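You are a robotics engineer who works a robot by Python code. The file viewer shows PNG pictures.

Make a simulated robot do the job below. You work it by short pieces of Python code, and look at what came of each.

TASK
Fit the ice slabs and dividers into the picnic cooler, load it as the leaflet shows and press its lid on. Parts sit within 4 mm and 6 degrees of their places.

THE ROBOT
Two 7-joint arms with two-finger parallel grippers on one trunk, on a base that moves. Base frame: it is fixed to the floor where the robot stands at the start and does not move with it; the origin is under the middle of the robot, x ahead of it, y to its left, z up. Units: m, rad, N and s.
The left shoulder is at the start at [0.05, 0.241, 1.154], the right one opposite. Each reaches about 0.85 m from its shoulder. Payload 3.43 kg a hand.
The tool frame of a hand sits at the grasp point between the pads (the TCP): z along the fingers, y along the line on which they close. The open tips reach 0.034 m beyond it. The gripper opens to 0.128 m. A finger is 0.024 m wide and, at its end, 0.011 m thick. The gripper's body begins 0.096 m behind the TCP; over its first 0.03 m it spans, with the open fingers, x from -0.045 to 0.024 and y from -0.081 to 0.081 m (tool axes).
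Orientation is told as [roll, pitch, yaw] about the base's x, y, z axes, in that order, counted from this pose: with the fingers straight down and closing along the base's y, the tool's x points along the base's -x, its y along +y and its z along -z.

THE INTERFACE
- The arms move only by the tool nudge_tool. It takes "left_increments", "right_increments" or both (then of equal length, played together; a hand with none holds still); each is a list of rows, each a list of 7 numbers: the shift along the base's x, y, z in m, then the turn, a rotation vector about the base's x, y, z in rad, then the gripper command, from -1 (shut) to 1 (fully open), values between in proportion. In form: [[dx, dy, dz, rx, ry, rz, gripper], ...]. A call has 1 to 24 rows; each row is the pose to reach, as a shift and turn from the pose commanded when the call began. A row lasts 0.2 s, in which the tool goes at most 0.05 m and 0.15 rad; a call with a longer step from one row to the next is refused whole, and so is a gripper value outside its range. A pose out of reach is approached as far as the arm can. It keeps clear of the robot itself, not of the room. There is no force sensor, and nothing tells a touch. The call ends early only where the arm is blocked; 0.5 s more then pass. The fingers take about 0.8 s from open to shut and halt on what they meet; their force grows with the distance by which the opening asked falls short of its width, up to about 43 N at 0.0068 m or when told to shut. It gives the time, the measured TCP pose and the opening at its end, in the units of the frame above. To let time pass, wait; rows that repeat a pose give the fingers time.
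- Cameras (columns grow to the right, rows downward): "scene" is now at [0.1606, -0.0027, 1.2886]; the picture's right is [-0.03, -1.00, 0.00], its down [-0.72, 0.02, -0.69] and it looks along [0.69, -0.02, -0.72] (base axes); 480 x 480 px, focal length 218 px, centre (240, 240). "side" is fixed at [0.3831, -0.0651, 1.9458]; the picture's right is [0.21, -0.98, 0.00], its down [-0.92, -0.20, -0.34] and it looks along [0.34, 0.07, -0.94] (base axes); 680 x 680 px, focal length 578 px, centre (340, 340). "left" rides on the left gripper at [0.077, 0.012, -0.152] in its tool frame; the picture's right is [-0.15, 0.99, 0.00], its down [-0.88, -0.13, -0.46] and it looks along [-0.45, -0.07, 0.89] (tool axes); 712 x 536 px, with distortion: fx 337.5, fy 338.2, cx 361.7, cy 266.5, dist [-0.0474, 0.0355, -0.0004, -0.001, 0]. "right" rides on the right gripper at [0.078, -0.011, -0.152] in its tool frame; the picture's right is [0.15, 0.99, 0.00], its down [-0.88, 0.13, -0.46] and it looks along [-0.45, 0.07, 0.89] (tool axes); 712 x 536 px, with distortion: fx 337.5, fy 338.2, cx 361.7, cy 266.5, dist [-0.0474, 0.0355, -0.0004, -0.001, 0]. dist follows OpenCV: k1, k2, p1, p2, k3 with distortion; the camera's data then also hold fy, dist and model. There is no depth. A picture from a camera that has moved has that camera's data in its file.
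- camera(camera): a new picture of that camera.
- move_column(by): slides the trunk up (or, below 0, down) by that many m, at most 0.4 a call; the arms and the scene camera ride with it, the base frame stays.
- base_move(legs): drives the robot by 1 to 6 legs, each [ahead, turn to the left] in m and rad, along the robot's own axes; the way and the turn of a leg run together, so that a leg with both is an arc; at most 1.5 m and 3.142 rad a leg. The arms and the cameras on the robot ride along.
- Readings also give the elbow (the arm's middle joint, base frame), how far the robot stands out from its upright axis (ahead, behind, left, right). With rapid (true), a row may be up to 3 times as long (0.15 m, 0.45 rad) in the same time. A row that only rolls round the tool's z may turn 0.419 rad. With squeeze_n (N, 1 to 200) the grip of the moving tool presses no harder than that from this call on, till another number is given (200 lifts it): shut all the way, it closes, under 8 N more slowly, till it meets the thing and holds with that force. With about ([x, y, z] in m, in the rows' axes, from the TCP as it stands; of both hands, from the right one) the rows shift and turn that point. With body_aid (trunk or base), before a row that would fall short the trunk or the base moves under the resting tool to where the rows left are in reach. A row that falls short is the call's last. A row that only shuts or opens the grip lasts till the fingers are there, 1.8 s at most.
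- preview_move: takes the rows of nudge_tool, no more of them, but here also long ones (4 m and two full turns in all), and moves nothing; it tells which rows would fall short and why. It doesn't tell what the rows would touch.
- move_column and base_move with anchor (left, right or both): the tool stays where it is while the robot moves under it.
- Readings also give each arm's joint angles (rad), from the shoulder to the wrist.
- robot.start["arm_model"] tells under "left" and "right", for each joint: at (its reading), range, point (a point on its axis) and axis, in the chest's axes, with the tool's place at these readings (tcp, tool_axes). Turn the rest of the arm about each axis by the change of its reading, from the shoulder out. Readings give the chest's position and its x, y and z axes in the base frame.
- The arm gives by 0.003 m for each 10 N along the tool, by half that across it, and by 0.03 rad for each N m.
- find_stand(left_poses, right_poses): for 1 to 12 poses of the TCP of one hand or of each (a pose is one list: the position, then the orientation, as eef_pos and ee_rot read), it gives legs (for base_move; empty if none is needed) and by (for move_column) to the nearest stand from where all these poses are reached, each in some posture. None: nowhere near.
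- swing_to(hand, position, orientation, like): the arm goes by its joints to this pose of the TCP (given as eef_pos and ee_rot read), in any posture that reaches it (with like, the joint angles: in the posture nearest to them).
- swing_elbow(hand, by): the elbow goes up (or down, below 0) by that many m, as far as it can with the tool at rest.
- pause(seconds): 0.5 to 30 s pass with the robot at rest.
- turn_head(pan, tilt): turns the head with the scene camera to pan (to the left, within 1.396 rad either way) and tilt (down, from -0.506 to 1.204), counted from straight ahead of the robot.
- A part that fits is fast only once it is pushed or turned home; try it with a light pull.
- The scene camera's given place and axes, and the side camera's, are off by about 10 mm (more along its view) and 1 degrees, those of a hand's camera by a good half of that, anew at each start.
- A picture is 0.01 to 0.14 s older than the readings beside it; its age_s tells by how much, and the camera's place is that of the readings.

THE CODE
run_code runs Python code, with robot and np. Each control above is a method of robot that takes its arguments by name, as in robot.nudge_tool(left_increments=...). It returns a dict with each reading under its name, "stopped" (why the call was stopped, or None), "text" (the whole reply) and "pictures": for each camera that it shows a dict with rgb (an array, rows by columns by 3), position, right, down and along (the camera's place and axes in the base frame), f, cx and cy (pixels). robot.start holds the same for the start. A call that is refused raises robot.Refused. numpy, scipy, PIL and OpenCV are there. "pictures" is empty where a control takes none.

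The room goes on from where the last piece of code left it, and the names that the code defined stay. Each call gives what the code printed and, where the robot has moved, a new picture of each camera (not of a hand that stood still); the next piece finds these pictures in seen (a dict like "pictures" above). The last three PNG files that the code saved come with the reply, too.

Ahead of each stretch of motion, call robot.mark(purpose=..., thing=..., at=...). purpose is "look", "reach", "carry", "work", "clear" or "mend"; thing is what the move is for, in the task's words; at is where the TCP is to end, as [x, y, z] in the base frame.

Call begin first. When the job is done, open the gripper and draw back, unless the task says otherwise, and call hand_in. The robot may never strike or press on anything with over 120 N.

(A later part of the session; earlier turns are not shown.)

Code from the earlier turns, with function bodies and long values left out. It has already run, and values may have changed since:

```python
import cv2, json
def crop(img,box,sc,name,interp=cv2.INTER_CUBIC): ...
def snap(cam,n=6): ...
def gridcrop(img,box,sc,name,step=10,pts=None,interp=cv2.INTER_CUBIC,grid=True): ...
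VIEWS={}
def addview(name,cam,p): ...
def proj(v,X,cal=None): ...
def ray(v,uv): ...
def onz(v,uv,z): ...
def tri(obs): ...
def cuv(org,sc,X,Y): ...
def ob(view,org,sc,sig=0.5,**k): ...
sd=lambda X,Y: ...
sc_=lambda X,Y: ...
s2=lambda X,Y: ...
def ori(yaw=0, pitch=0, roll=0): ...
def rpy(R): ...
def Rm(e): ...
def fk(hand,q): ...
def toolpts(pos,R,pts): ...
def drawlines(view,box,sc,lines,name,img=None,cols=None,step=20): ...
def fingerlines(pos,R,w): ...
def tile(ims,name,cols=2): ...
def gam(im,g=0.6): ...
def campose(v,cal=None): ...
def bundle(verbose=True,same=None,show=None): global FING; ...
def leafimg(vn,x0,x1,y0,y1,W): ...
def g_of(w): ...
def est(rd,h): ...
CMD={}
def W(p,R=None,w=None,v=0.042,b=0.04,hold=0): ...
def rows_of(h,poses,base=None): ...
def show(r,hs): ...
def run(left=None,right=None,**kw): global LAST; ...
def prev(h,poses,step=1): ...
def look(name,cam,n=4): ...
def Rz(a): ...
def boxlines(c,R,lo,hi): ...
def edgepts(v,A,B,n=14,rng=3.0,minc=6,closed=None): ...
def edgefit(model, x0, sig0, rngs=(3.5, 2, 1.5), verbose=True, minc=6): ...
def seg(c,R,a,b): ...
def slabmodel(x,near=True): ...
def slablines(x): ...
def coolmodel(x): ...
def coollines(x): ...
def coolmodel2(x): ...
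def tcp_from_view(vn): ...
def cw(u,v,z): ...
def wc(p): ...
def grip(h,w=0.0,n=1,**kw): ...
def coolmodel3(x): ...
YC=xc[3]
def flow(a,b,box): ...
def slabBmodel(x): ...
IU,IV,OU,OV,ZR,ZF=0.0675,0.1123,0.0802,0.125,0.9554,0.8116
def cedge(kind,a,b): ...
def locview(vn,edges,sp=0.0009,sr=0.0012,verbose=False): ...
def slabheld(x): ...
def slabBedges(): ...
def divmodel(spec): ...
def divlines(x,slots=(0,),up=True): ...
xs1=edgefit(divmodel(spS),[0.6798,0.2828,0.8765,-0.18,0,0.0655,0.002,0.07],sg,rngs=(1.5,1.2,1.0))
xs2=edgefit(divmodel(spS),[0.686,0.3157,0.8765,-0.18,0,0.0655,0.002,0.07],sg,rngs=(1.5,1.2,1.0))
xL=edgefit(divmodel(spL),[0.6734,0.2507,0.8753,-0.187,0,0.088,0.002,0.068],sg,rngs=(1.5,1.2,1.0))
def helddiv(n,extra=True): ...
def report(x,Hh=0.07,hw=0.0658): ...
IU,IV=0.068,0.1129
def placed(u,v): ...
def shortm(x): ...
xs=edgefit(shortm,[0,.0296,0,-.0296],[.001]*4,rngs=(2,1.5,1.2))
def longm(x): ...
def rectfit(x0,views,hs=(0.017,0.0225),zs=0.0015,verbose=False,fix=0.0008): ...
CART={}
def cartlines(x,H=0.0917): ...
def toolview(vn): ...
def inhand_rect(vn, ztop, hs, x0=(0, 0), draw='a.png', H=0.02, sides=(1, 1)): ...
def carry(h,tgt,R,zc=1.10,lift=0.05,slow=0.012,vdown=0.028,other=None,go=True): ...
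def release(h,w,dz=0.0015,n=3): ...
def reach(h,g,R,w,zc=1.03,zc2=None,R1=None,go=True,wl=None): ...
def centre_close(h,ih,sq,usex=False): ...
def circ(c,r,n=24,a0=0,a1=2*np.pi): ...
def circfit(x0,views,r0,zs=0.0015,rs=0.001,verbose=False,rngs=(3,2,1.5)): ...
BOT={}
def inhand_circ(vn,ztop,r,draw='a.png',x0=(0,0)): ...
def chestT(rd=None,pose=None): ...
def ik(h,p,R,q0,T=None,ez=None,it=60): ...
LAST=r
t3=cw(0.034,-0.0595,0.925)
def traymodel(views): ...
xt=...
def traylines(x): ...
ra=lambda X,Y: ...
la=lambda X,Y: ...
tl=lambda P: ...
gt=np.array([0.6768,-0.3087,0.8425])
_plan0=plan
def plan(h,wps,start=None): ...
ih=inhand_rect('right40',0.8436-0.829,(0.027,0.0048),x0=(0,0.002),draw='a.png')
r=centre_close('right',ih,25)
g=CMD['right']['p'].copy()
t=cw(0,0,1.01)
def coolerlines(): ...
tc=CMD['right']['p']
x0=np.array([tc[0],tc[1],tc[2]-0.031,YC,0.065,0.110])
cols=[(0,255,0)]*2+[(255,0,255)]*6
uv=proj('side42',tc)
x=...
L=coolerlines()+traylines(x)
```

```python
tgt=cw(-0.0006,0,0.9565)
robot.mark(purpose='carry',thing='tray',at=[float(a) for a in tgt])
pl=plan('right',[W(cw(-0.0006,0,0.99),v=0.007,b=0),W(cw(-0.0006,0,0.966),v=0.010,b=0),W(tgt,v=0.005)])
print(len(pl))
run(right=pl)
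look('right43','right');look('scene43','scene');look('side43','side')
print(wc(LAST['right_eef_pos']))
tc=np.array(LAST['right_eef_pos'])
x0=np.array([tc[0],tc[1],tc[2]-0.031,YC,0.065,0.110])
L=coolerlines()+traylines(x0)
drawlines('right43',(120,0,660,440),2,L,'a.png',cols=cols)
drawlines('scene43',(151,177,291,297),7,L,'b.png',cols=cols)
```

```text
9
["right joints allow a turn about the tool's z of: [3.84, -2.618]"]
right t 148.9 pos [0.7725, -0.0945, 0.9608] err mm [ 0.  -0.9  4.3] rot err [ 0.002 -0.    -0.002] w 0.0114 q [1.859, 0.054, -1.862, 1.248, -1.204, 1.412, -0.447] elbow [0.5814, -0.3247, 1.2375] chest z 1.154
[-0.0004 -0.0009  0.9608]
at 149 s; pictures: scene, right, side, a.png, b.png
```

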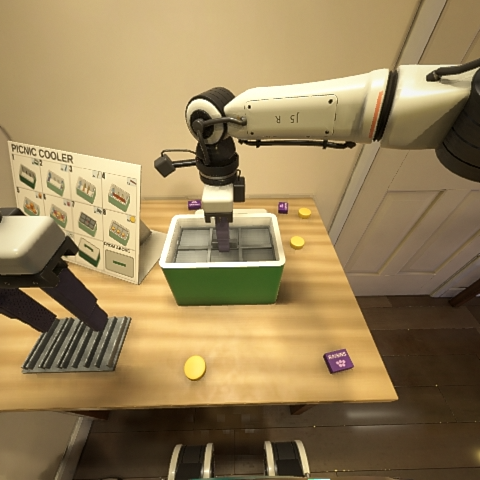

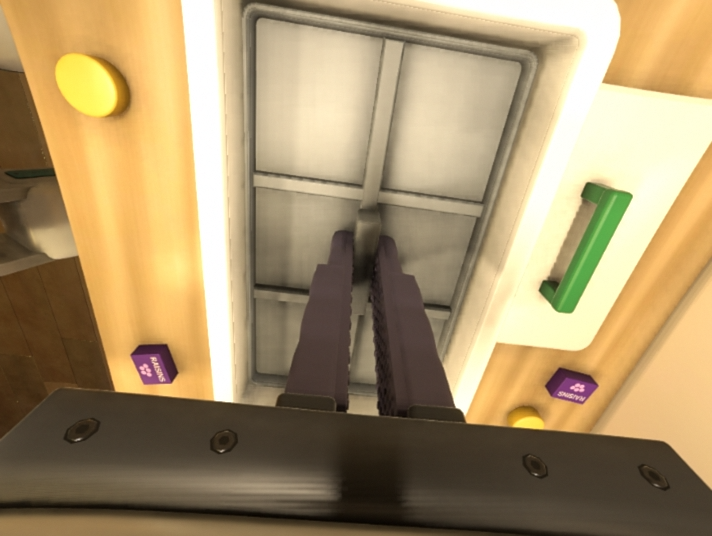

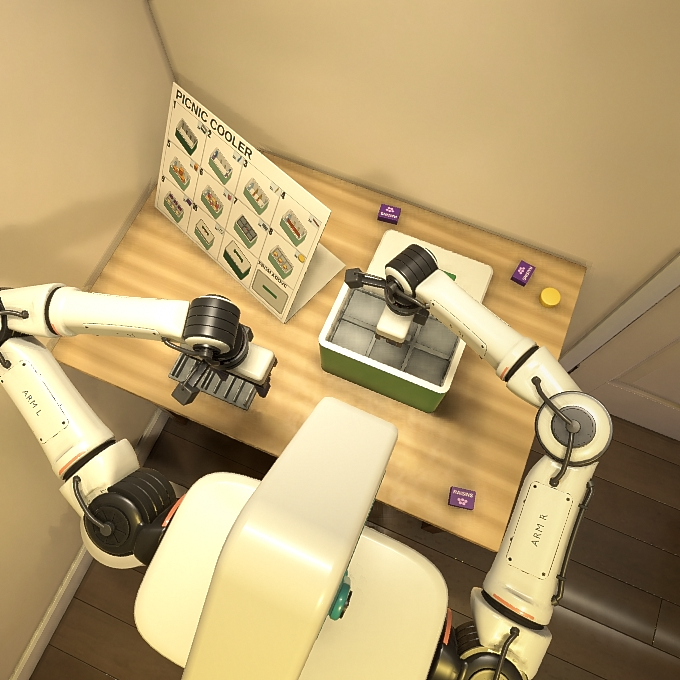

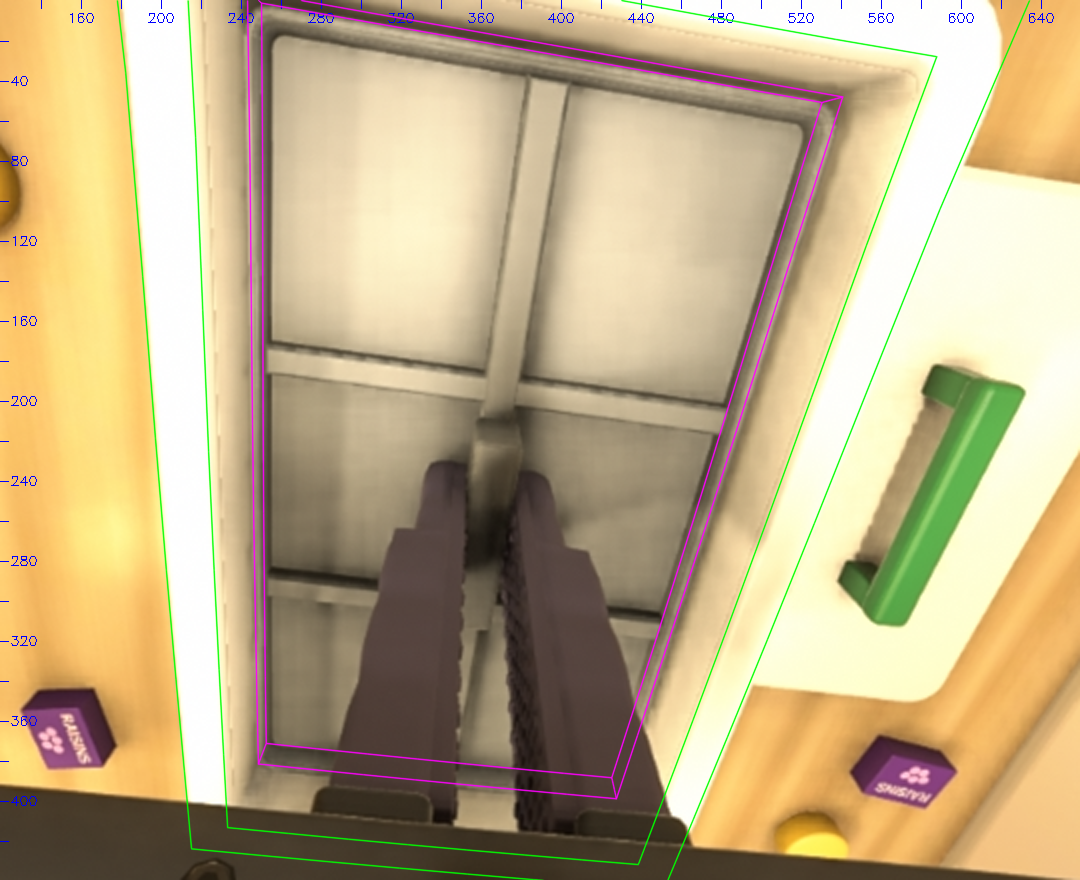

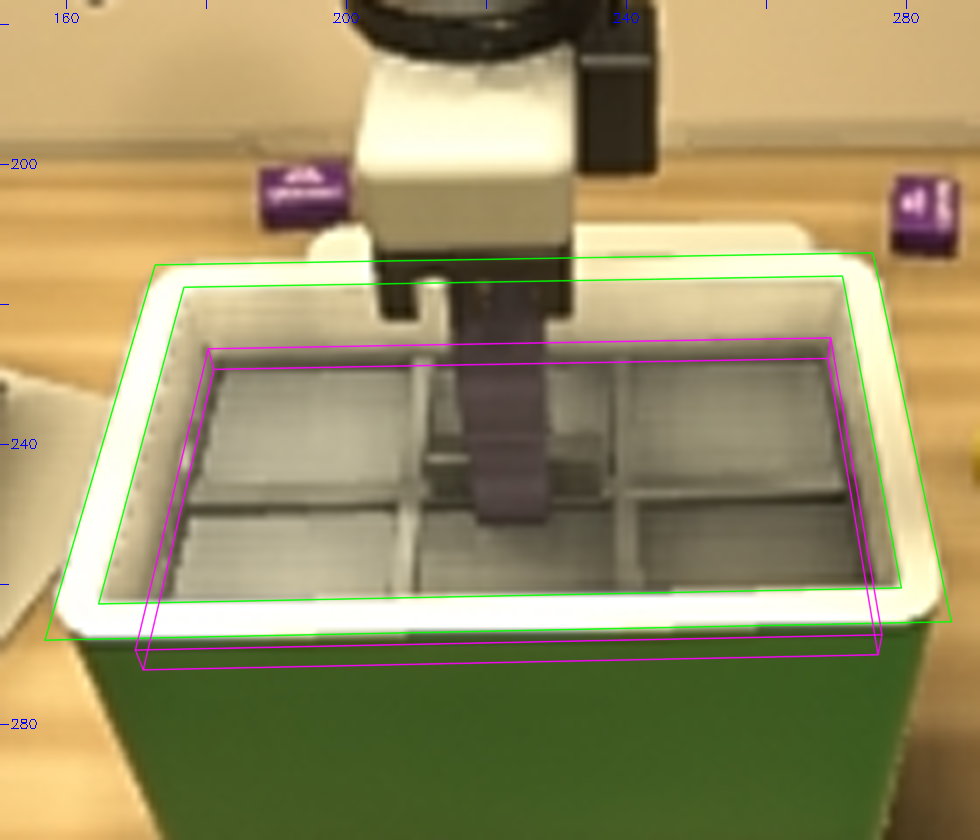

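```python
locview('right43',[('oF',-0.1,0.1),('oB',-0.06,0.1),('iF',-0.08,0.1)],verbose=True)
print(wc(tcp_from_view('right43')[2]))
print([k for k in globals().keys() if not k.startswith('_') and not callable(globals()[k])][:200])
items={'ch1':(0.571,0.003,0.816),'ch2':(0.847,-0.323,0.816),'ch3':(0.973,-0.403,0.816),'r1':(0.523,-0.279,0.8166),'r2':(1.105,-0.032,0.8166),'r3':(1.021,-0.339,0.8166)}
def thumbs(p,views,name,hw=0.045,sz=200,lines=None):
    ims=[]
    for vn in views:
        v=VIEWS[vn]; pc,Rc=campose(v); c=(np.array(p)-pc)@Rc
        if c[2]<0.05 or np.hypot(c[0],c[1])/c[2]>1.4: continue
        uv=proj(vn,p); r=int(np.ceil(hw*v['f']/c[2])); H,Wd=v['rgb'].shape[:2]
        if uv[0]<r*.5 or uv[1]<r*.5 or uv[0]>Wd-r*.5 or uv[1]>H-r*.5: continue
        box=(max(0,int(uv[0])-r),max(0,int(uv[1])-r),min(Wd,int(uv[0])+r),min(H,int(uv[1])+r))
        im=drawlines(vn,box,sz/(2*r),lines or [[p]],None,step=1000)
        cv2.putText(im,vn,(3,14),0,0.5,(255,0,0),1); ims.append(im)
    tile(ims,name,cols=7); return len(ims)
vs=[k for k in VIEWS if not k.endswith('t') and k[0] in 'lr']+['side0','side43','scene0','scene43']
print(thumbs(items['ch1'],vs,'a.png'),thumbs(items['ch2'],vs,'b.png'),thumbs(items['r1'],vs,'c.png'))
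```

```text
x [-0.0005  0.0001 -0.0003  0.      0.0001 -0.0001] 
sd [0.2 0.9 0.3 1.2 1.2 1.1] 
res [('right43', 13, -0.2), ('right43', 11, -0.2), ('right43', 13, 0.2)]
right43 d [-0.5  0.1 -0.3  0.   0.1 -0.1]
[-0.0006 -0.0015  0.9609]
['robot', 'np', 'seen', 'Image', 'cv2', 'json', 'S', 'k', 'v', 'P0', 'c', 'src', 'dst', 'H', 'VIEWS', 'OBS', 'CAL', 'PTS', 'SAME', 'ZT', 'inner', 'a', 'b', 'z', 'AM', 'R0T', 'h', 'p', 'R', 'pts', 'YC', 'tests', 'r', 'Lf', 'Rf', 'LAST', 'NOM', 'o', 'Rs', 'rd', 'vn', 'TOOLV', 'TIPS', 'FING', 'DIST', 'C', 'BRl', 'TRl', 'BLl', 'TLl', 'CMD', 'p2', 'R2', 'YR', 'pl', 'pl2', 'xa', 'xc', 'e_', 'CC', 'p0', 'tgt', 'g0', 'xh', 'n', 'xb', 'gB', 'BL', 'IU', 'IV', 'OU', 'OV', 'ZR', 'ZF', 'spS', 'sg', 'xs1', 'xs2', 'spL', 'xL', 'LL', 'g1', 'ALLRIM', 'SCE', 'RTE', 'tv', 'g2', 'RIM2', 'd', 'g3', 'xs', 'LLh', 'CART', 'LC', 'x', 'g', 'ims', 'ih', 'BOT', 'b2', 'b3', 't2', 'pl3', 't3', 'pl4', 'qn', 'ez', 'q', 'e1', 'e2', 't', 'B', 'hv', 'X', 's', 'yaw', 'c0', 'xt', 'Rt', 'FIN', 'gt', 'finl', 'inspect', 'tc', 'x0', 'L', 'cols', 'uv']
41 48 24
at 149 s; pictures: a.png, b.png, c.png
```

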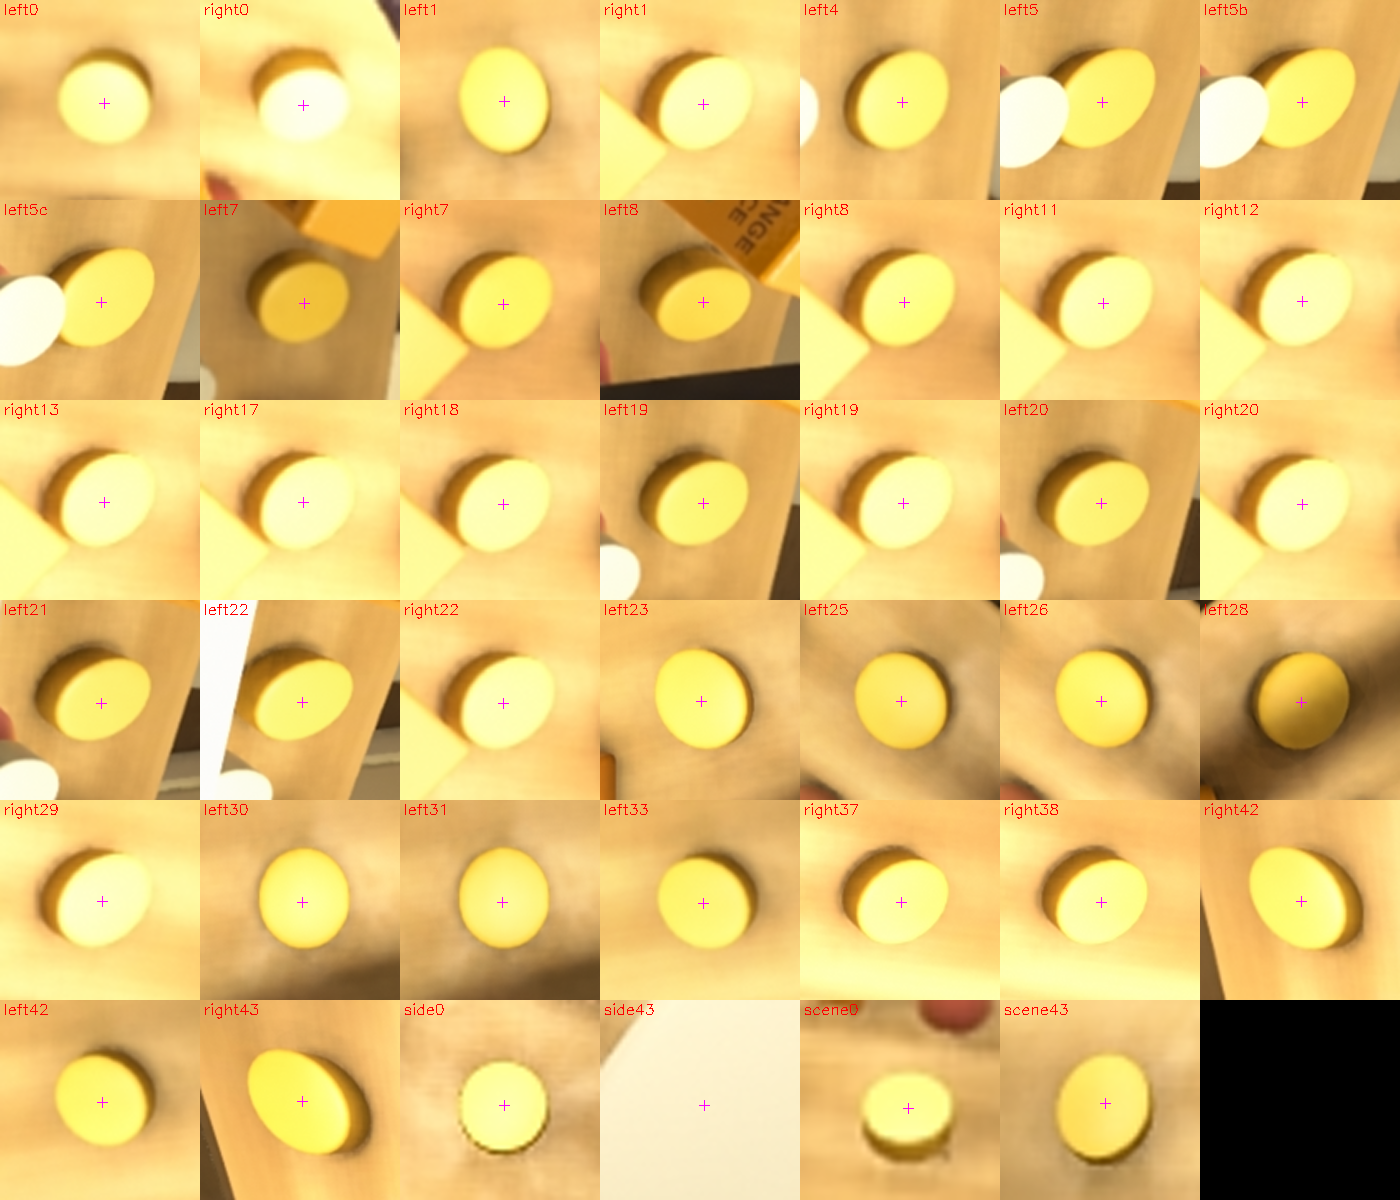

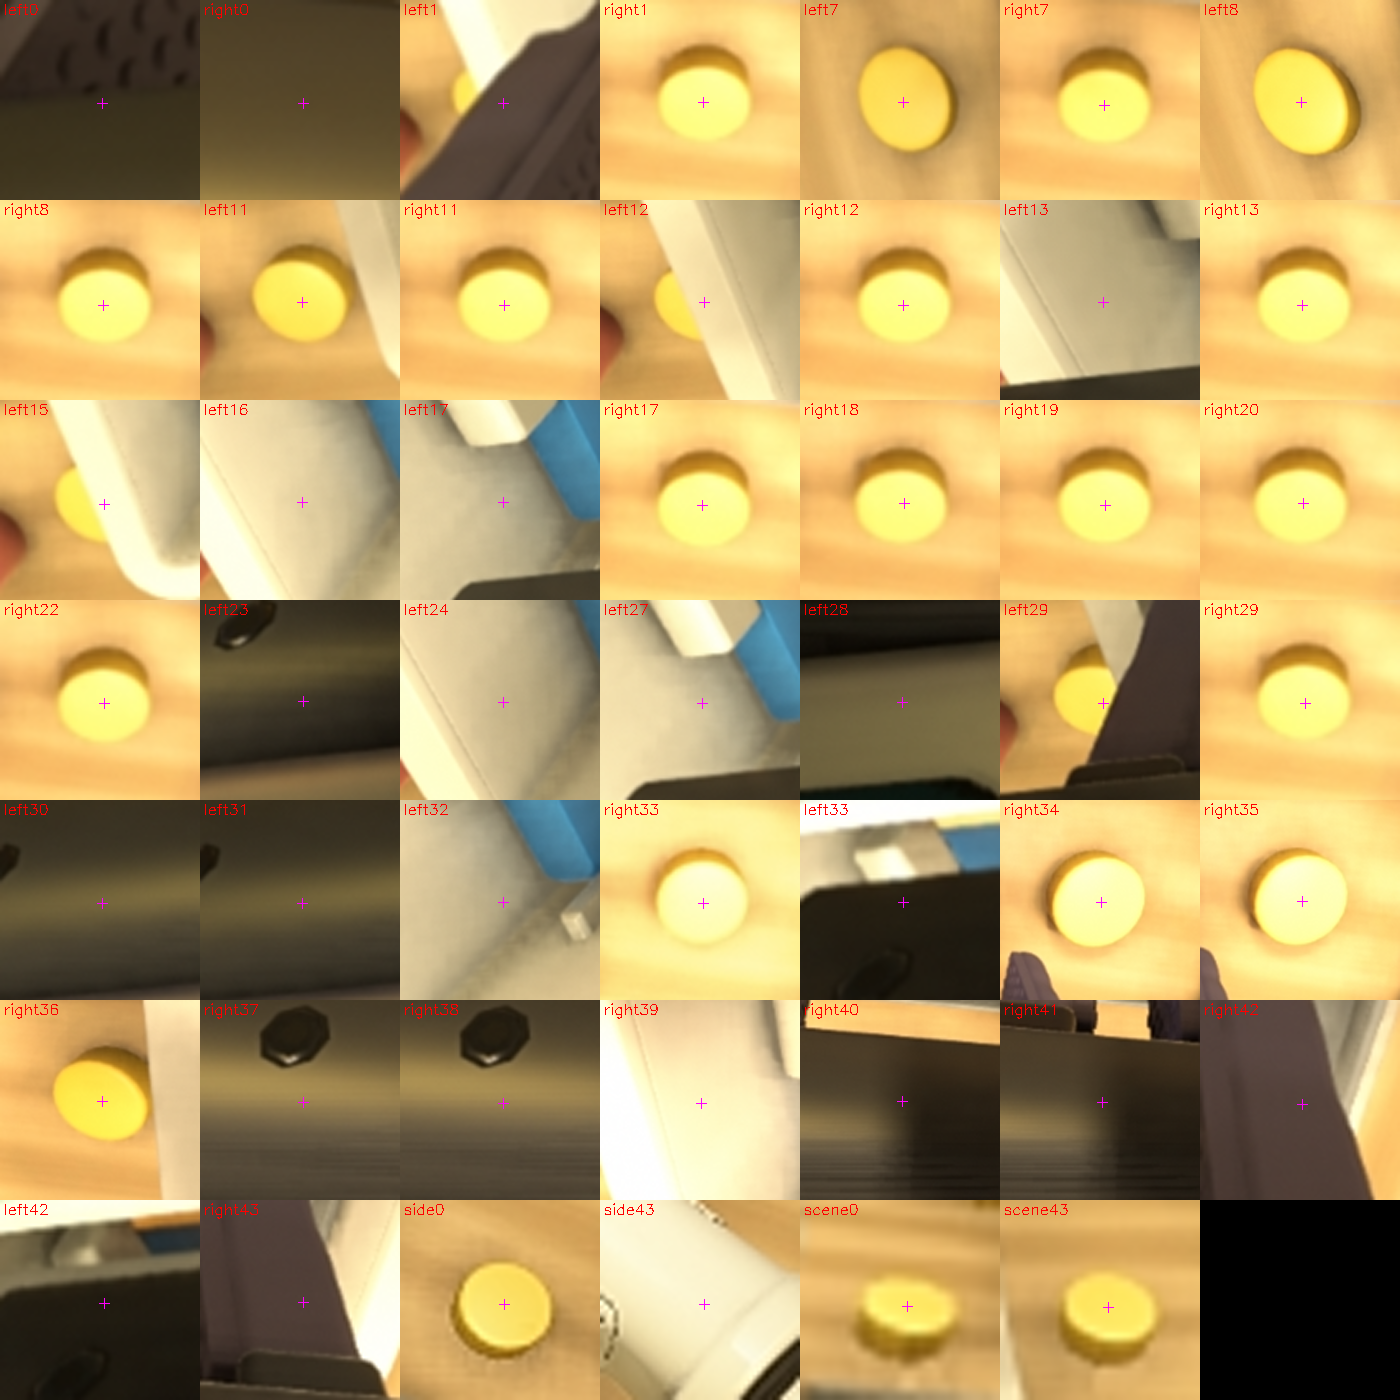

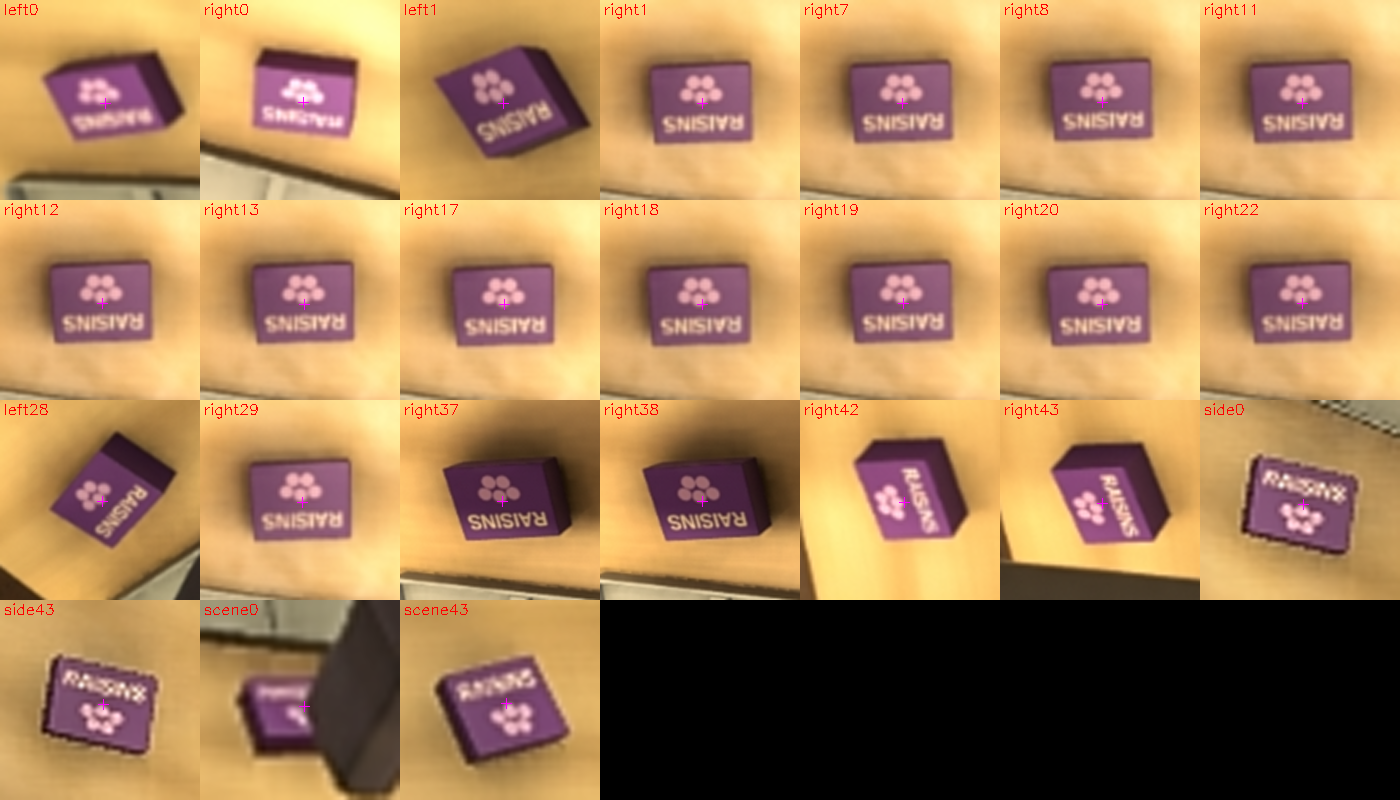

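```python
print('gt',gt,'xt',xt,'BOT',BOT,'CART',CART,'xL',xL,'xs',xs,xs1,xs2, 't3',t3)
for k in ('right40','right41'): print(k,VIEWS[k]['tcp'],VIEWS[k]['w'])
ch1=circfit([0.571,0.003,0.816],['left0','left4','left7','left19','left23','left25','left30','left33','left42','right7','right37','right42','right43','side0','scene43'],0.0215,verbose=True)
ch2=circfit([0.847,-0.323,0.816],['left7','left8','left11','right7','right33','right34','right36','side0','scene43'],0.0215,verbose=True)
r1=rectfit([0.523,-0.279,0.8166,0],['right7','right29','right37','right42','right43','left28','left1','side43','scene43'],verbose=True)
print(thumbs(items['ch3'],vs,'a.png'),thumbs(items['r2'],vs,'b.png'),thumbs(items['r3'],vs,'c.png'))
```

```text
9', 14, 0.3), ('left19', 14, -0.1), ('left19', 14, -0.2), ('left19', 14, -0.5), ('left19', 14, -0.6), ('left19', 14, -0.7), ('left23', 14, 0.1), ('left23', 14, -0.4), ('left23', 14, -0.5), ('left23', 14, -0.4), ('left23', 14, -0.5), ('left23', 14, -0.6), ('left23', 14, -0.0), ('left23', 14, -0.1), ('left23', 14, -0.1), ('left23', 14, -0.0), ('left23', 14, 0.0), ('left23', 14, -0.1), ('left23', 14, 0.0), ('left23', 14, 0.2), ('left23', 14, 0.3), ('left23', 14, 0.5), ('left25', 14, -0.5), ('left25', 14, -0.3), ('left25', 14, -0.3), ('left25', 14, -0.3), ('left25', 14, -0.0), ('left25', 14, 0.2), ('left25', 14, 0.4), ('left25', 14, 0.5), ('left25', 14, 0.6), ('left25', 13, 0.9), ('left25', 13, 0.7), ('left25', 14, 0.3), ('left25', 14, -0.3), ('left25', 14, -0.4), ('left25', 14, -0.5), ('left25', 14, -0.5), ('left30', 14, 0.4), ('left30', 14, -0.0), ('left30', 14, -0.6), ('left30', 14, -0.4), ('left30', 14, -1.0), ('left30', 14, -1.2), ('left30', 14, -1.2), ('left30', 14, -0.6), ('left30', 14, -0.2), ('left30', 14, 0.4), ('left30', 12, 0.8), ('left30',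 9, 1.2), ('left30', 8, 1.3), ('left30', 0, None), ('left30', 7, 1.2), ('left30', 10, 1.1), ('left33', 14, -0.5), ('left33', 14, -0.4), ('left33', 14, -0.4), ('left33', 14, -0.1), ('left33', 14, 0.0), ('left33', 14, 0.2), ('left33', 14, 0.5), ('left33', 14, 0.8), ('left33', 12, 1.0), ('left33', 14, 0.8), ('left33', 14, 0.3), ('left33', 14, -0.1), ('left33', 14, -0.3), ('left33', 14, -0.5), ('left33', 14, -0.6), ('left33', 14, -0.6), ('left42', 14, 0.7), ('left42', 14, 0.4), ('left42', 14, 0.2), ('left42', 14, 0.1), ('left42', 14, -0.2), ('left42', 14, -0.3), ('left42', 14, -0.4), ('left42', 14, -0.3), ('left42', 14, -0.1), ('left42', 14, -0.0), ('left42', 14, -0.3), ('left42', 14, -0.4), ('left42', 14, -0.2), ('left42', 14, 0.0), ('left42', 14, 0.2), ('left42', 14, 0.5), ('right7', 14, 0.2), ('right7', 14, 0.0), ('right7', 14, -0.2), ('right7', 14, -0.2), ('right7', 14, -0.2), ('right7', 14, -0.1), ('right7', 14, -0.1), ('right7', 14, -0.2), ('right7', 14, -0.3), ('right7', 14, -0.3), ('right7', 14, -0.2), ('right7', 14, 0.0), ('right7', 14, 0.2), ('right7', 14, 0.3), ('right7', 14, 0.5), ('right7', 14, 0.4), ('right37', 14, -0.7), ('right37', 14, -0.7), ('right37', 14, -0.5), ('right37', 14, -0.1), ('right37', 14, 0.1), ('right37', 14, 0.5), ('right37', 13, 0.9), ('right37', 14, 0.4), ('right37', 14, 0.2), ('right37', 14, 0.0), ('right37', 14, 0.1), ('right37', 14, -0.2), ('right37', 14, -0.8), ('right37', 14, -0.6), ('right37', 14, -0.3), ('right37', 14, -0.3), ('right42', 14, 0.5), ('right42', 14, 0.2), ('right42', 14, 0.1), ('right42', 14, 0.3), ('right42', 14, -0.3), ('right42', 14, -1.1), ('right42', 10, -1.2), ('right42', 11, -1.2), ('right42', 14, -1.1), ('right42', 14, -0.8), ('right42', 14, -0.3), ('right42', 14, 0.3), ('right42', 14, 0.3), ('right42', 14, 0.2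), ('right42', 14, 0.3), ('right42', 14, 0.5), ('right43', 12, 1.2), ('right43', 0, None), ('right43', 0, None), ('right43', 0, None), ('right43', 0, None), ('right43', 10, 0.7), ('right43', 14, -0.8), ('right43', 4, -1.2), ('right43', 0, None), ('right43', 0, None), ('right43', 0, None), ('right43', 0, None), ('right43', 0, None), ('right43', 3, -1.1), ('right43', 14, -0.6), ('right43', 14, 0.5), ('side0', 14, 0.4), ('side0', 14, 0.3), ('side0', 14, 0.2), ('side0', 14, 0.4), ('side0', 14, 0.6), ('side0', 14, 0.3), ('side0', 14, 0.1), ('side0', 14, -0.1), ('side0', 14, -0.2), ('side0', 14, -0.1), ('side0', 14, 0.1), ('side0', 14, 0.3), ('side0', 14, 0.5), ('side0', 14, 0.5), ('side0', 14, 0.4), ('side0', 14, 0.5), ('scene43', 14, 0.5), ('scene43', 14, 0.3), ('scene43', 14, 0.2), ('scene43', 14, 0.2), ('scene43', 14, 0.1), ('scene43', 14, 0.0), ('scene43', 14, -0.1), ('scene43', 14, -0.3), ('scene43', 14, -0.2), ('scene43', 14, -0.2), ('scene43', 14, -0.1), ('scene43', 14, 0.3), ('scene43', 14, 0.5), ('scene43', 14, 0.5), ('scene43', 14, 0.6), ('scene43', 14, 0.8)]
x [ 0.8464 -0.3231  0.817   0.0208] 
sd [0.2 0.2 0.4 0.1] 
res [('left7', 14, 0.5), ('left7', 14, 0.4), ('left7', 14, 0.4), ('left7', 14, 0.2), ('left7', 14, 0.0), ('left7', 14, -0.2), ('left7', 14, -0.2), ('left7', 14, -0.2), ('left7', 14, -0.3), ('left7', 14, -0.3), ('left7', 14, -0.3), ('left7', 14, -0.1), ('left7', 14, 0.3), ('left7', 14, 0.5), ('left7', 14, 0.6), ('left7', 14, 0.6), ('left8', 14, -1.2), ('left8', 4, -1.3), ('left8', 0, None), ('left8', 0, None), ('left8', 0, None), ('left8', 6, -1.0), ('left8', 14, -0.4), ('left8', 14, 0.4), ('left8', 13, 1.0), ('left8', 10, 1.3), ('left8', 0, None), ('left8', 0, None), ('left8', 0, None), ('left8', 11, 0.8), ('left8', 14, -0.1), ('left8', 14, -0.9), ('left11',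 14, 0.4), ('left11', 14, 0.5), ('left11', 14, 0.4), ('left11', 14, 0.0), ('left11', 14, -0.1), ('left11', 14, -0.1), ('left11', 14, -0.2), ('left11', 14, -0.2), ('left11', 14, -0.2), ('left11', 14, -0.2), ('left11', 14, -0.4), ('left11', 14, -0.4), ('left11', 14, -0.2), ('left11', 14, -0.1), ('left11', 14, -0.0), ('left11', 14, 0.2), ('right7', 14, -0.4), ('right7', 14, -0.3), ('right7', 14, -0.2), ('right7', 14, -0.0), ('right7', 14, 0.0), ('right7', 14, -0.2), ('right7', 14, -0.1), ('right7', 14, 0.0), ('right7', 14, 0.1), ('right7', 14, 0.1), ('right7', 14, 0.2), ('right7', 14, 0.5), ('right7', 14, 0.6), ('right7', 14, 0.1), ('right7', 14, -0.2), ('right7', 14, -0.4), ('right33', 14, 0.1), ('right33', 14, 0.2), ('right33', 14, -0.0), ('right33', 14, -0.0), ('right33', 14, 0.2), ('right33', 14, 0.0), ('right33', 14, -0.2), ('right33', 14, -0.2), ('right33', 14, -0.3), ('right33', 14, -0.3), ('right33', 14, -0.4), ('right33', 14, -0.2), ('right33', 14, 0.0), ('right33', 14, 0.6), ('right33', 14, 0.5), ('right33', 14, 0.1), ('right34', 14, -1.0), ('right34', 14, -0.2), ('right34', 14, 0.4), ('right34', 11, 1.2), ('right34', 0, None), ('right34', 0, None), ('right34', 0, None), ('right34', 10, 1.3), ('right34', 14, 0.6), ('right34', 14, -0.3), ('right34', 14, -1.2), ('right34', 3, -1.3), ('right34', 0, None), ('right34', 0, None), ('right34', 3, -1.5), ('right34', 11, -1.3), ('right36', 14, -0.4), ('right36', 14, -0.3), ('right36', 14, -0.4), ('right36', 14, -0.6), ('right36', 14, -0.4), ('right36', 14, 0.1), ('right36', 14, 0.3), ('right36', 14, 0.3), ('right36', 14, 0.4), ('right36', 14, 0.5), ('right36', 14, 0.3), ('right36', 14, -0.1), ('right36', 14, -0.2), ('right36', 14, -0.4), ('right36', 14, -0.4), ('right36', 14, -0.3), ('side0', 14, 0.4), ('side0', 14, 0.5), ('side0',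 14, 0.4), ('side0', 14, 0.4), ('side0', 14, 0.0), ('side0', 14, -0.0), ('side0', 14, 0.0), ('side0', 14, -0.2), ('side0', 14, -0.2), ('side0', 14, -0.1), ('side0', 14, -0.2), ('side0', 14, -0.2), ('side0', 14, 0.0), ('side0', 14, 0.1), ('side0', 14, 0.3), ('side0', 14, 0.4), ('scene43', 14, 0.2), ('scene43', 14, 0.3), ('scene43', 14, 0.5), ('scene43', 14, 0.3), ('scene43', 14, -0.1), ('scene43', 14, -0.2), ('scene43', 14, -0.2), ('scene43', 14, -0.1), ('scene43', 14, -0.2), ('scene43', 14, -0.1), ('scene43', 14, 0.0), ('scene43', 14, 0.1), ('scene43', 14, 0.0), ('scene43', 14, 0.0), ('scene43', 14, -0.2), ('scene43', 14, -0.2)]
x [ 0.5237 -0.2788  0.8171 -0.0074  0.0167  0.0226] 
sd [0.1 0.2 0.3 9.9 0.1 0.1] 
res [('right7', 10, -0.2), ('right7', 14, -0.2), ('right7', 14, -0.0), ('right7', 14, 0.1), ('right29', 14, 0.3), ('right29', 14, -0.1), ('right29', 14, 0.5), ('right29', 14, 0.0), ('right37', 11, -0.9), ('right37', 14, 0.0), ('right37', 14, -0.4), ('right37', 14, -0.3), ('right42', 14, -0.3), ('right42', 14, 0.4), ('right42', 14, -0.1), ('right42', 12, 0.4), ('right43', 14, 0.1), ('right43', 12, -1.2), ('right43', 14, 0.3), ('right43', 7, -1.1), ('left28', 14, -0.5), ('left28', 14, 0.8), ('left28', 14, -0.9), ('left28', 14, 0.9), ('left1', 14, 0.6), ('left1', 14, -0.2), ('left1', 12, 0.7), ('left1', 14, -0.0), ('side43', 0, None), ('side43', 14, -0.2), ('side43', 14, 0.3), ('side43', 0, None), ('scene43', 7, 0.4), ('scene43', 14, -0.1), ('scene43', 14, 0.5), ('scene43', 11, 0.0)]
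39 47 39
at 149 s; pictures: a.png, b.png, c.png
```

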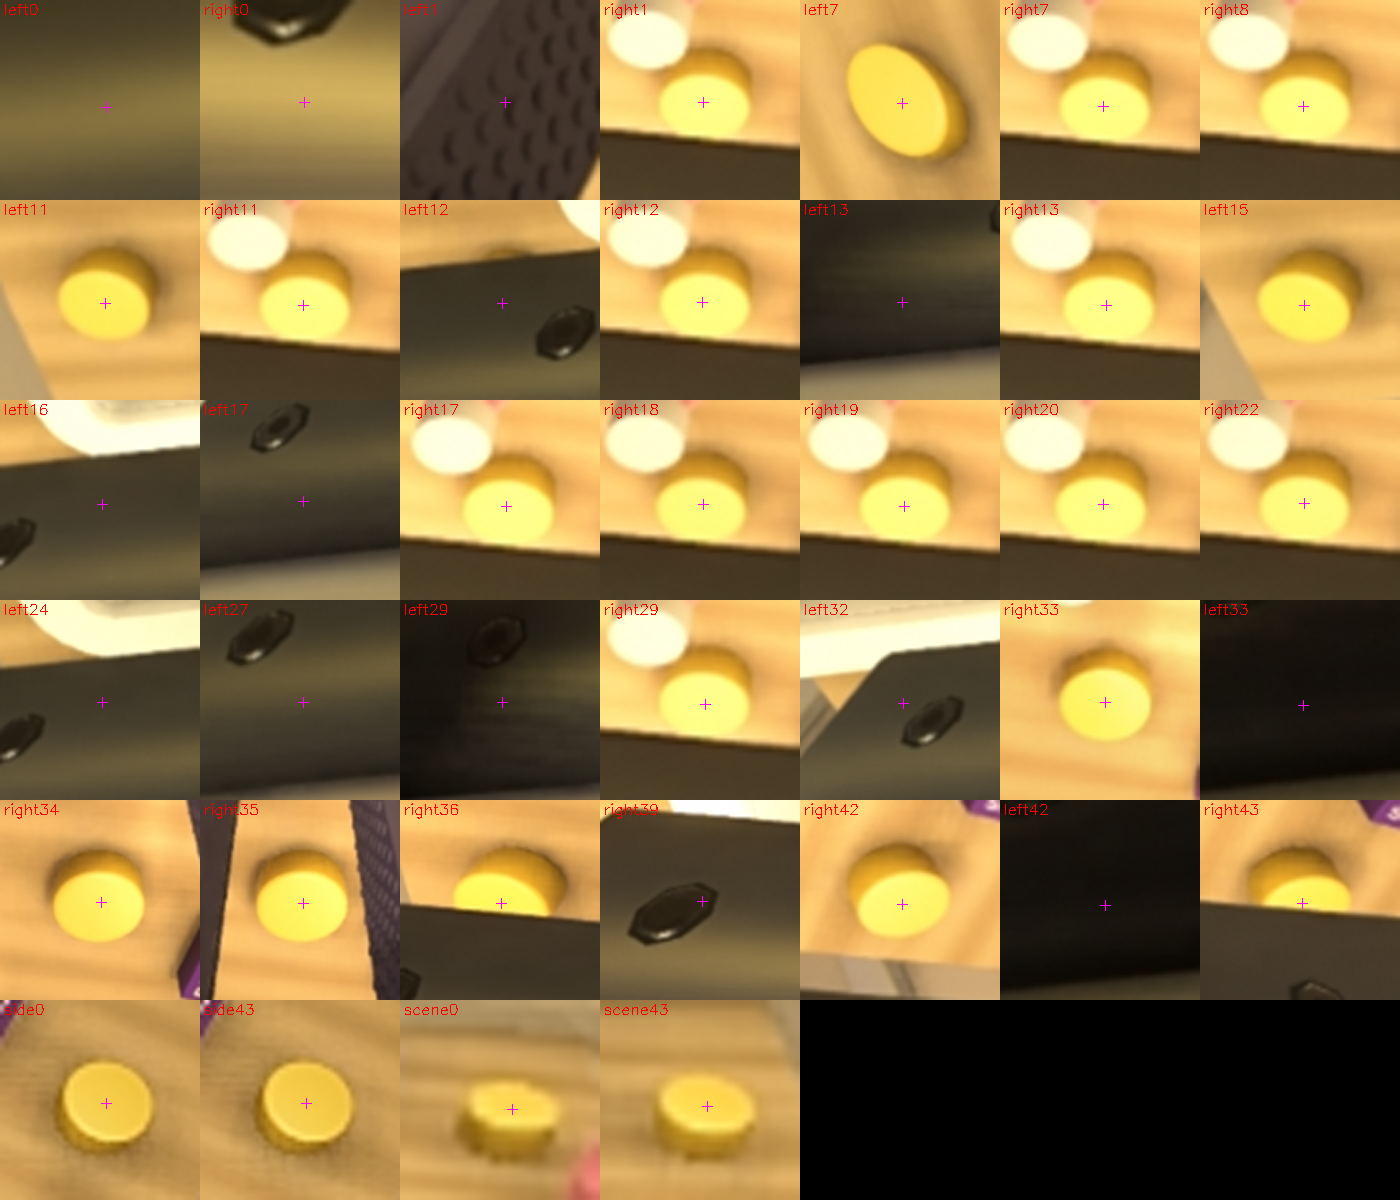

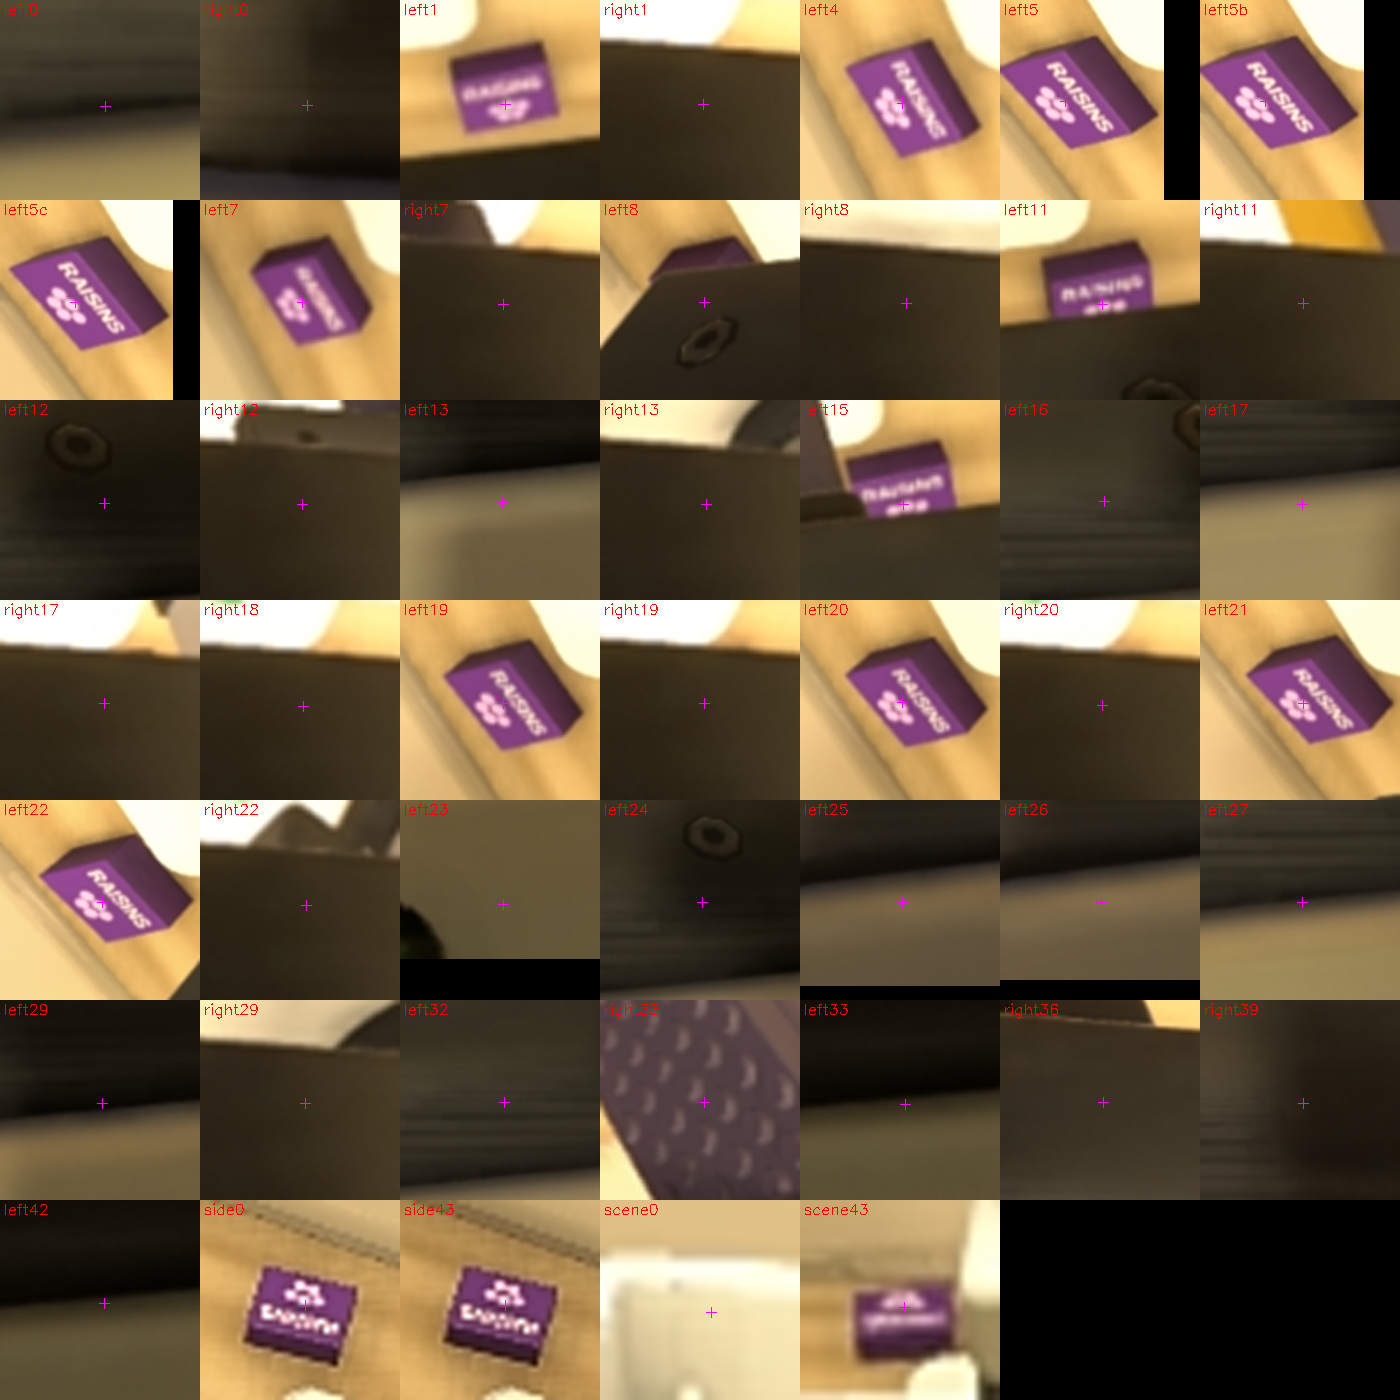

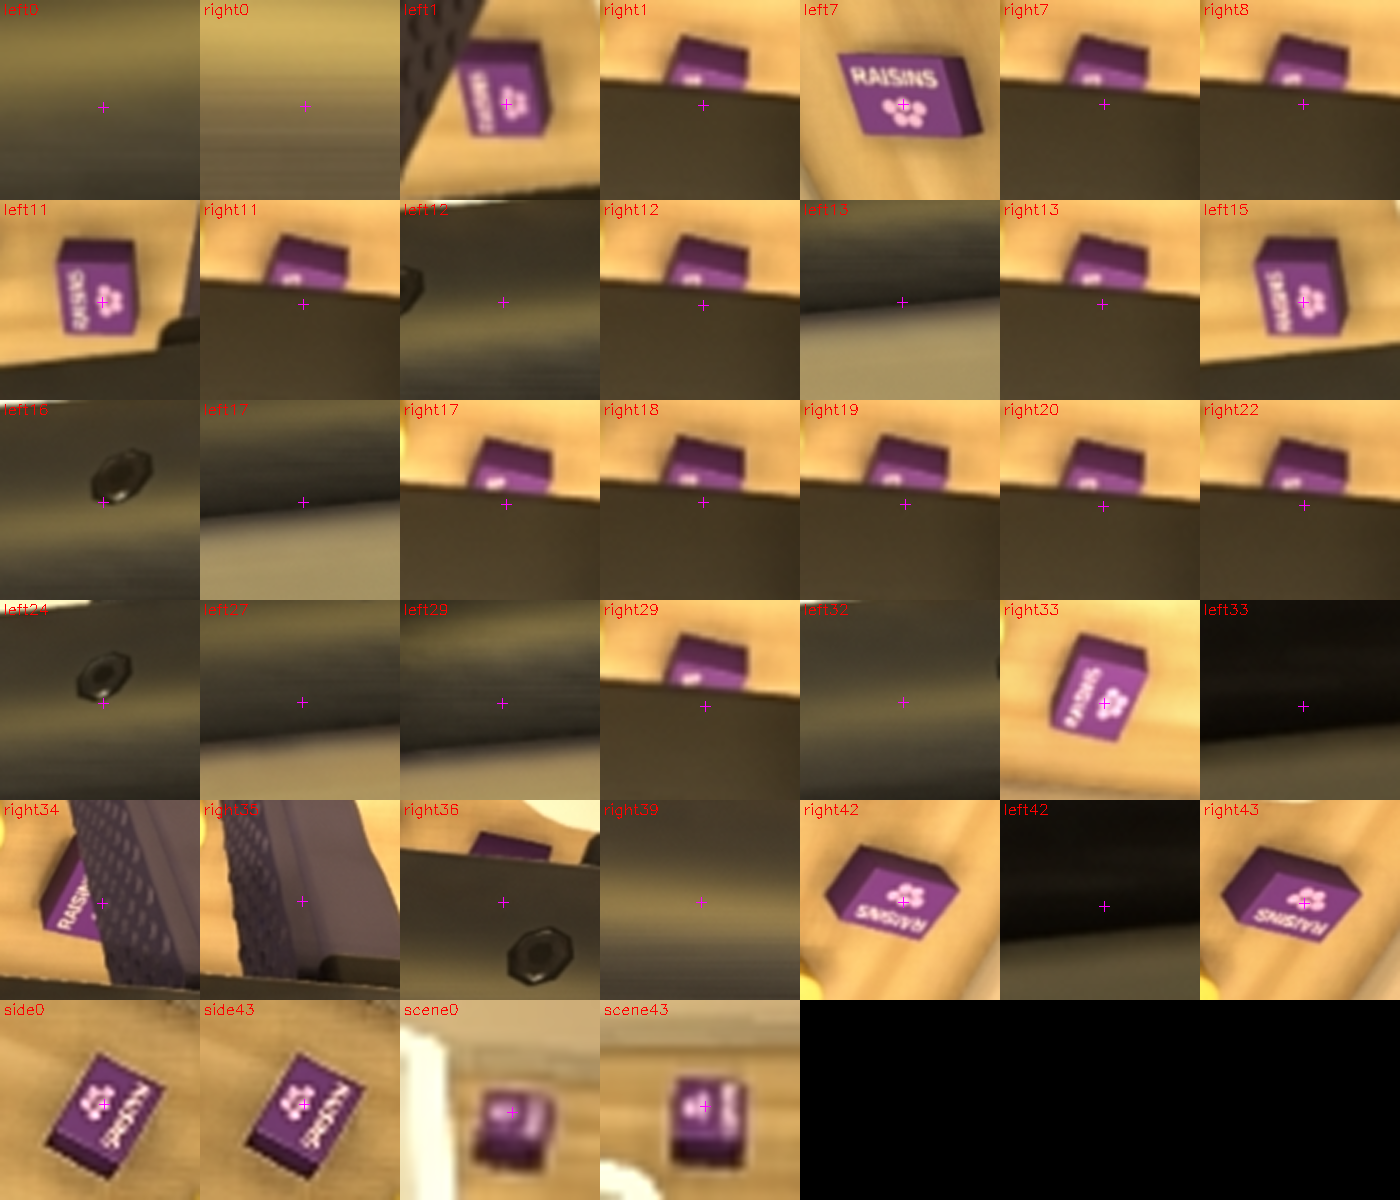

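```python
print('gt',gt,'xt',xt,'BOT',BOT,'CART',CART,'xL',xL,'xs',xs,xs1,xs2, 't3',t3)
for k in ('right40','right41'): print(k,VIEWS[k]['tcp'],VIEWS[k]['w'])
ch3=circfit([0.973,-0.403,0.817],['left7','left11','left15','right33','right34','right35','right42','side0','side43','scene43'],0.021)
r2=rectfit([1.105,-0.032,0.817,-0.05],['left1','left4','left5','left7','left19','left20','left21','left22','side0','side43'])
r3=rectfit([1.021,-0.339,0.817,-0.33-np.pi/2],['left1','left7','left11','left15','right33','right42','right43','side0','side43'])
for n,v in (('ch1',ch1),('ch2',ch2),('ch3',ch3),('r1',r1),('r2',r2),('r3',r3)): print(n,np.round(v,4))
rl=lambda x: boxlines(x[:3],Rz(x[3]),[-x[4],-x[5],-0.017],[x[4],x[5],0])
thumbs(r2[:3],['left1','left4','left5','left7','left19','left22','side0'],'a.png',lines=rl(r2))
thumbs(r3[:3],['left1','left7','left11','left15','right33','right42','side0'],'b.png',lines=rl(r3))
print(leafimg.shape if hasattr(leafimg,'shape') else type(leafimg))
```

```text
gt [ 0.6768 -0.3087  0.8425] xt [ 0.6763 -0.3093  0.8087 -0.1771  0.1103  0.0654] BOT {'b1': array([ 0.6513, -0.0209,  0.8928,  0.0145]), 'b2': array([ 0.5505, -0.1504,  0.8924,  0.0146]), 'b3': array([ 0.8505, -0.398 ,  0.8936,  0.0147])} CART {'c1': array([0.5887, 0.0919, 0.8923, 0.616 , 0.0167, 0.0228]), 'c2': array([ 0.6737,  0.0429,  0.8922, -0.306 ,  0.0167,  0.0223]), 'c3': array([ 0.5708, -0.0825,  0.8922, -0.6648,  0.017 ,  0.0222])} xL [ 0.6732  0.251   0.8765 -0.1854 -0.0052  0.0881  0.0021  0.0682] xs [-0.      0.0298 -0.     -0.0294] [ 0.6794  0.2831  0.877  -0.1867  0.001   0.0658  0.0022  0.07  ] [ 0.6855  0.3154  0.8771 -0.1877  0.0026  0.0659  0.0022  0.07  ] t3 [ 0.7954 -0.1585  0.925 ]
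right40 [ 0.6774 -0.3105  0.8436] 0.0423
right41 [ 0.6779 -0.3081  0.8416] 0.0117
ch1 [0.5711 0.0034 0.8166 0.0208]
ch2 [ 0.8464 -0.3231  0.817   0.0208]
ch3 [ 0.974  -0.4033  0.8168  0.0209]
r1 [ 0.5237 -0.2788  0.8171 -0.0074  0.0167  0.0226]
r2 [ 1.1038 -0.0309  0.8165 -0.0629  0.0169  0.0227]
r3 [ 1.0204 -0.3388  0.8165 -1.9165  0.0144  0.0229]
<class 'function'>
at 149 s; pictures: a.png, b.png
```

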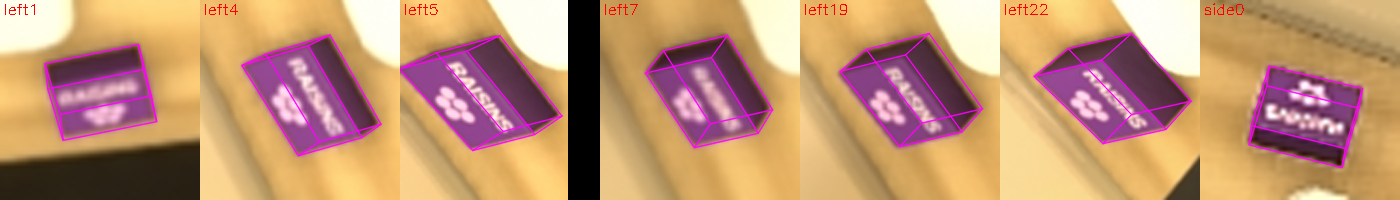

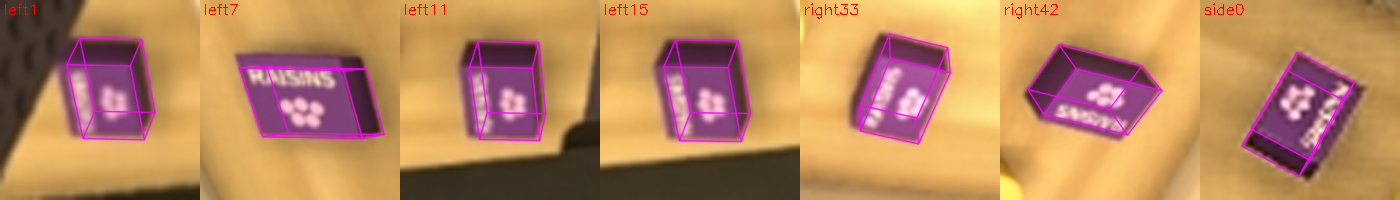

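```python
r3=rectfit([1.0197,-0.3412,0.817,-1.9165],['left1','left7','left11','left15','right33','right42','right43','side0','side43'],hs=(0.0168,0.0226),fix=0.0001)
print(np.round(r3,4))
thumbs(r3[:3],['left1','left7','left11','left15','right33','right42','side0'],'b.png',lines=rl(r3))
print(thumbs([0.965,-0.14,0.83],vs,'c.png',hw=0.16))
```

```text
[ 1.0196 -0.3414  0.8163 -1.9223  0.0168  0.0227]
42
at 149 s; pictures: b.png, c.png
```

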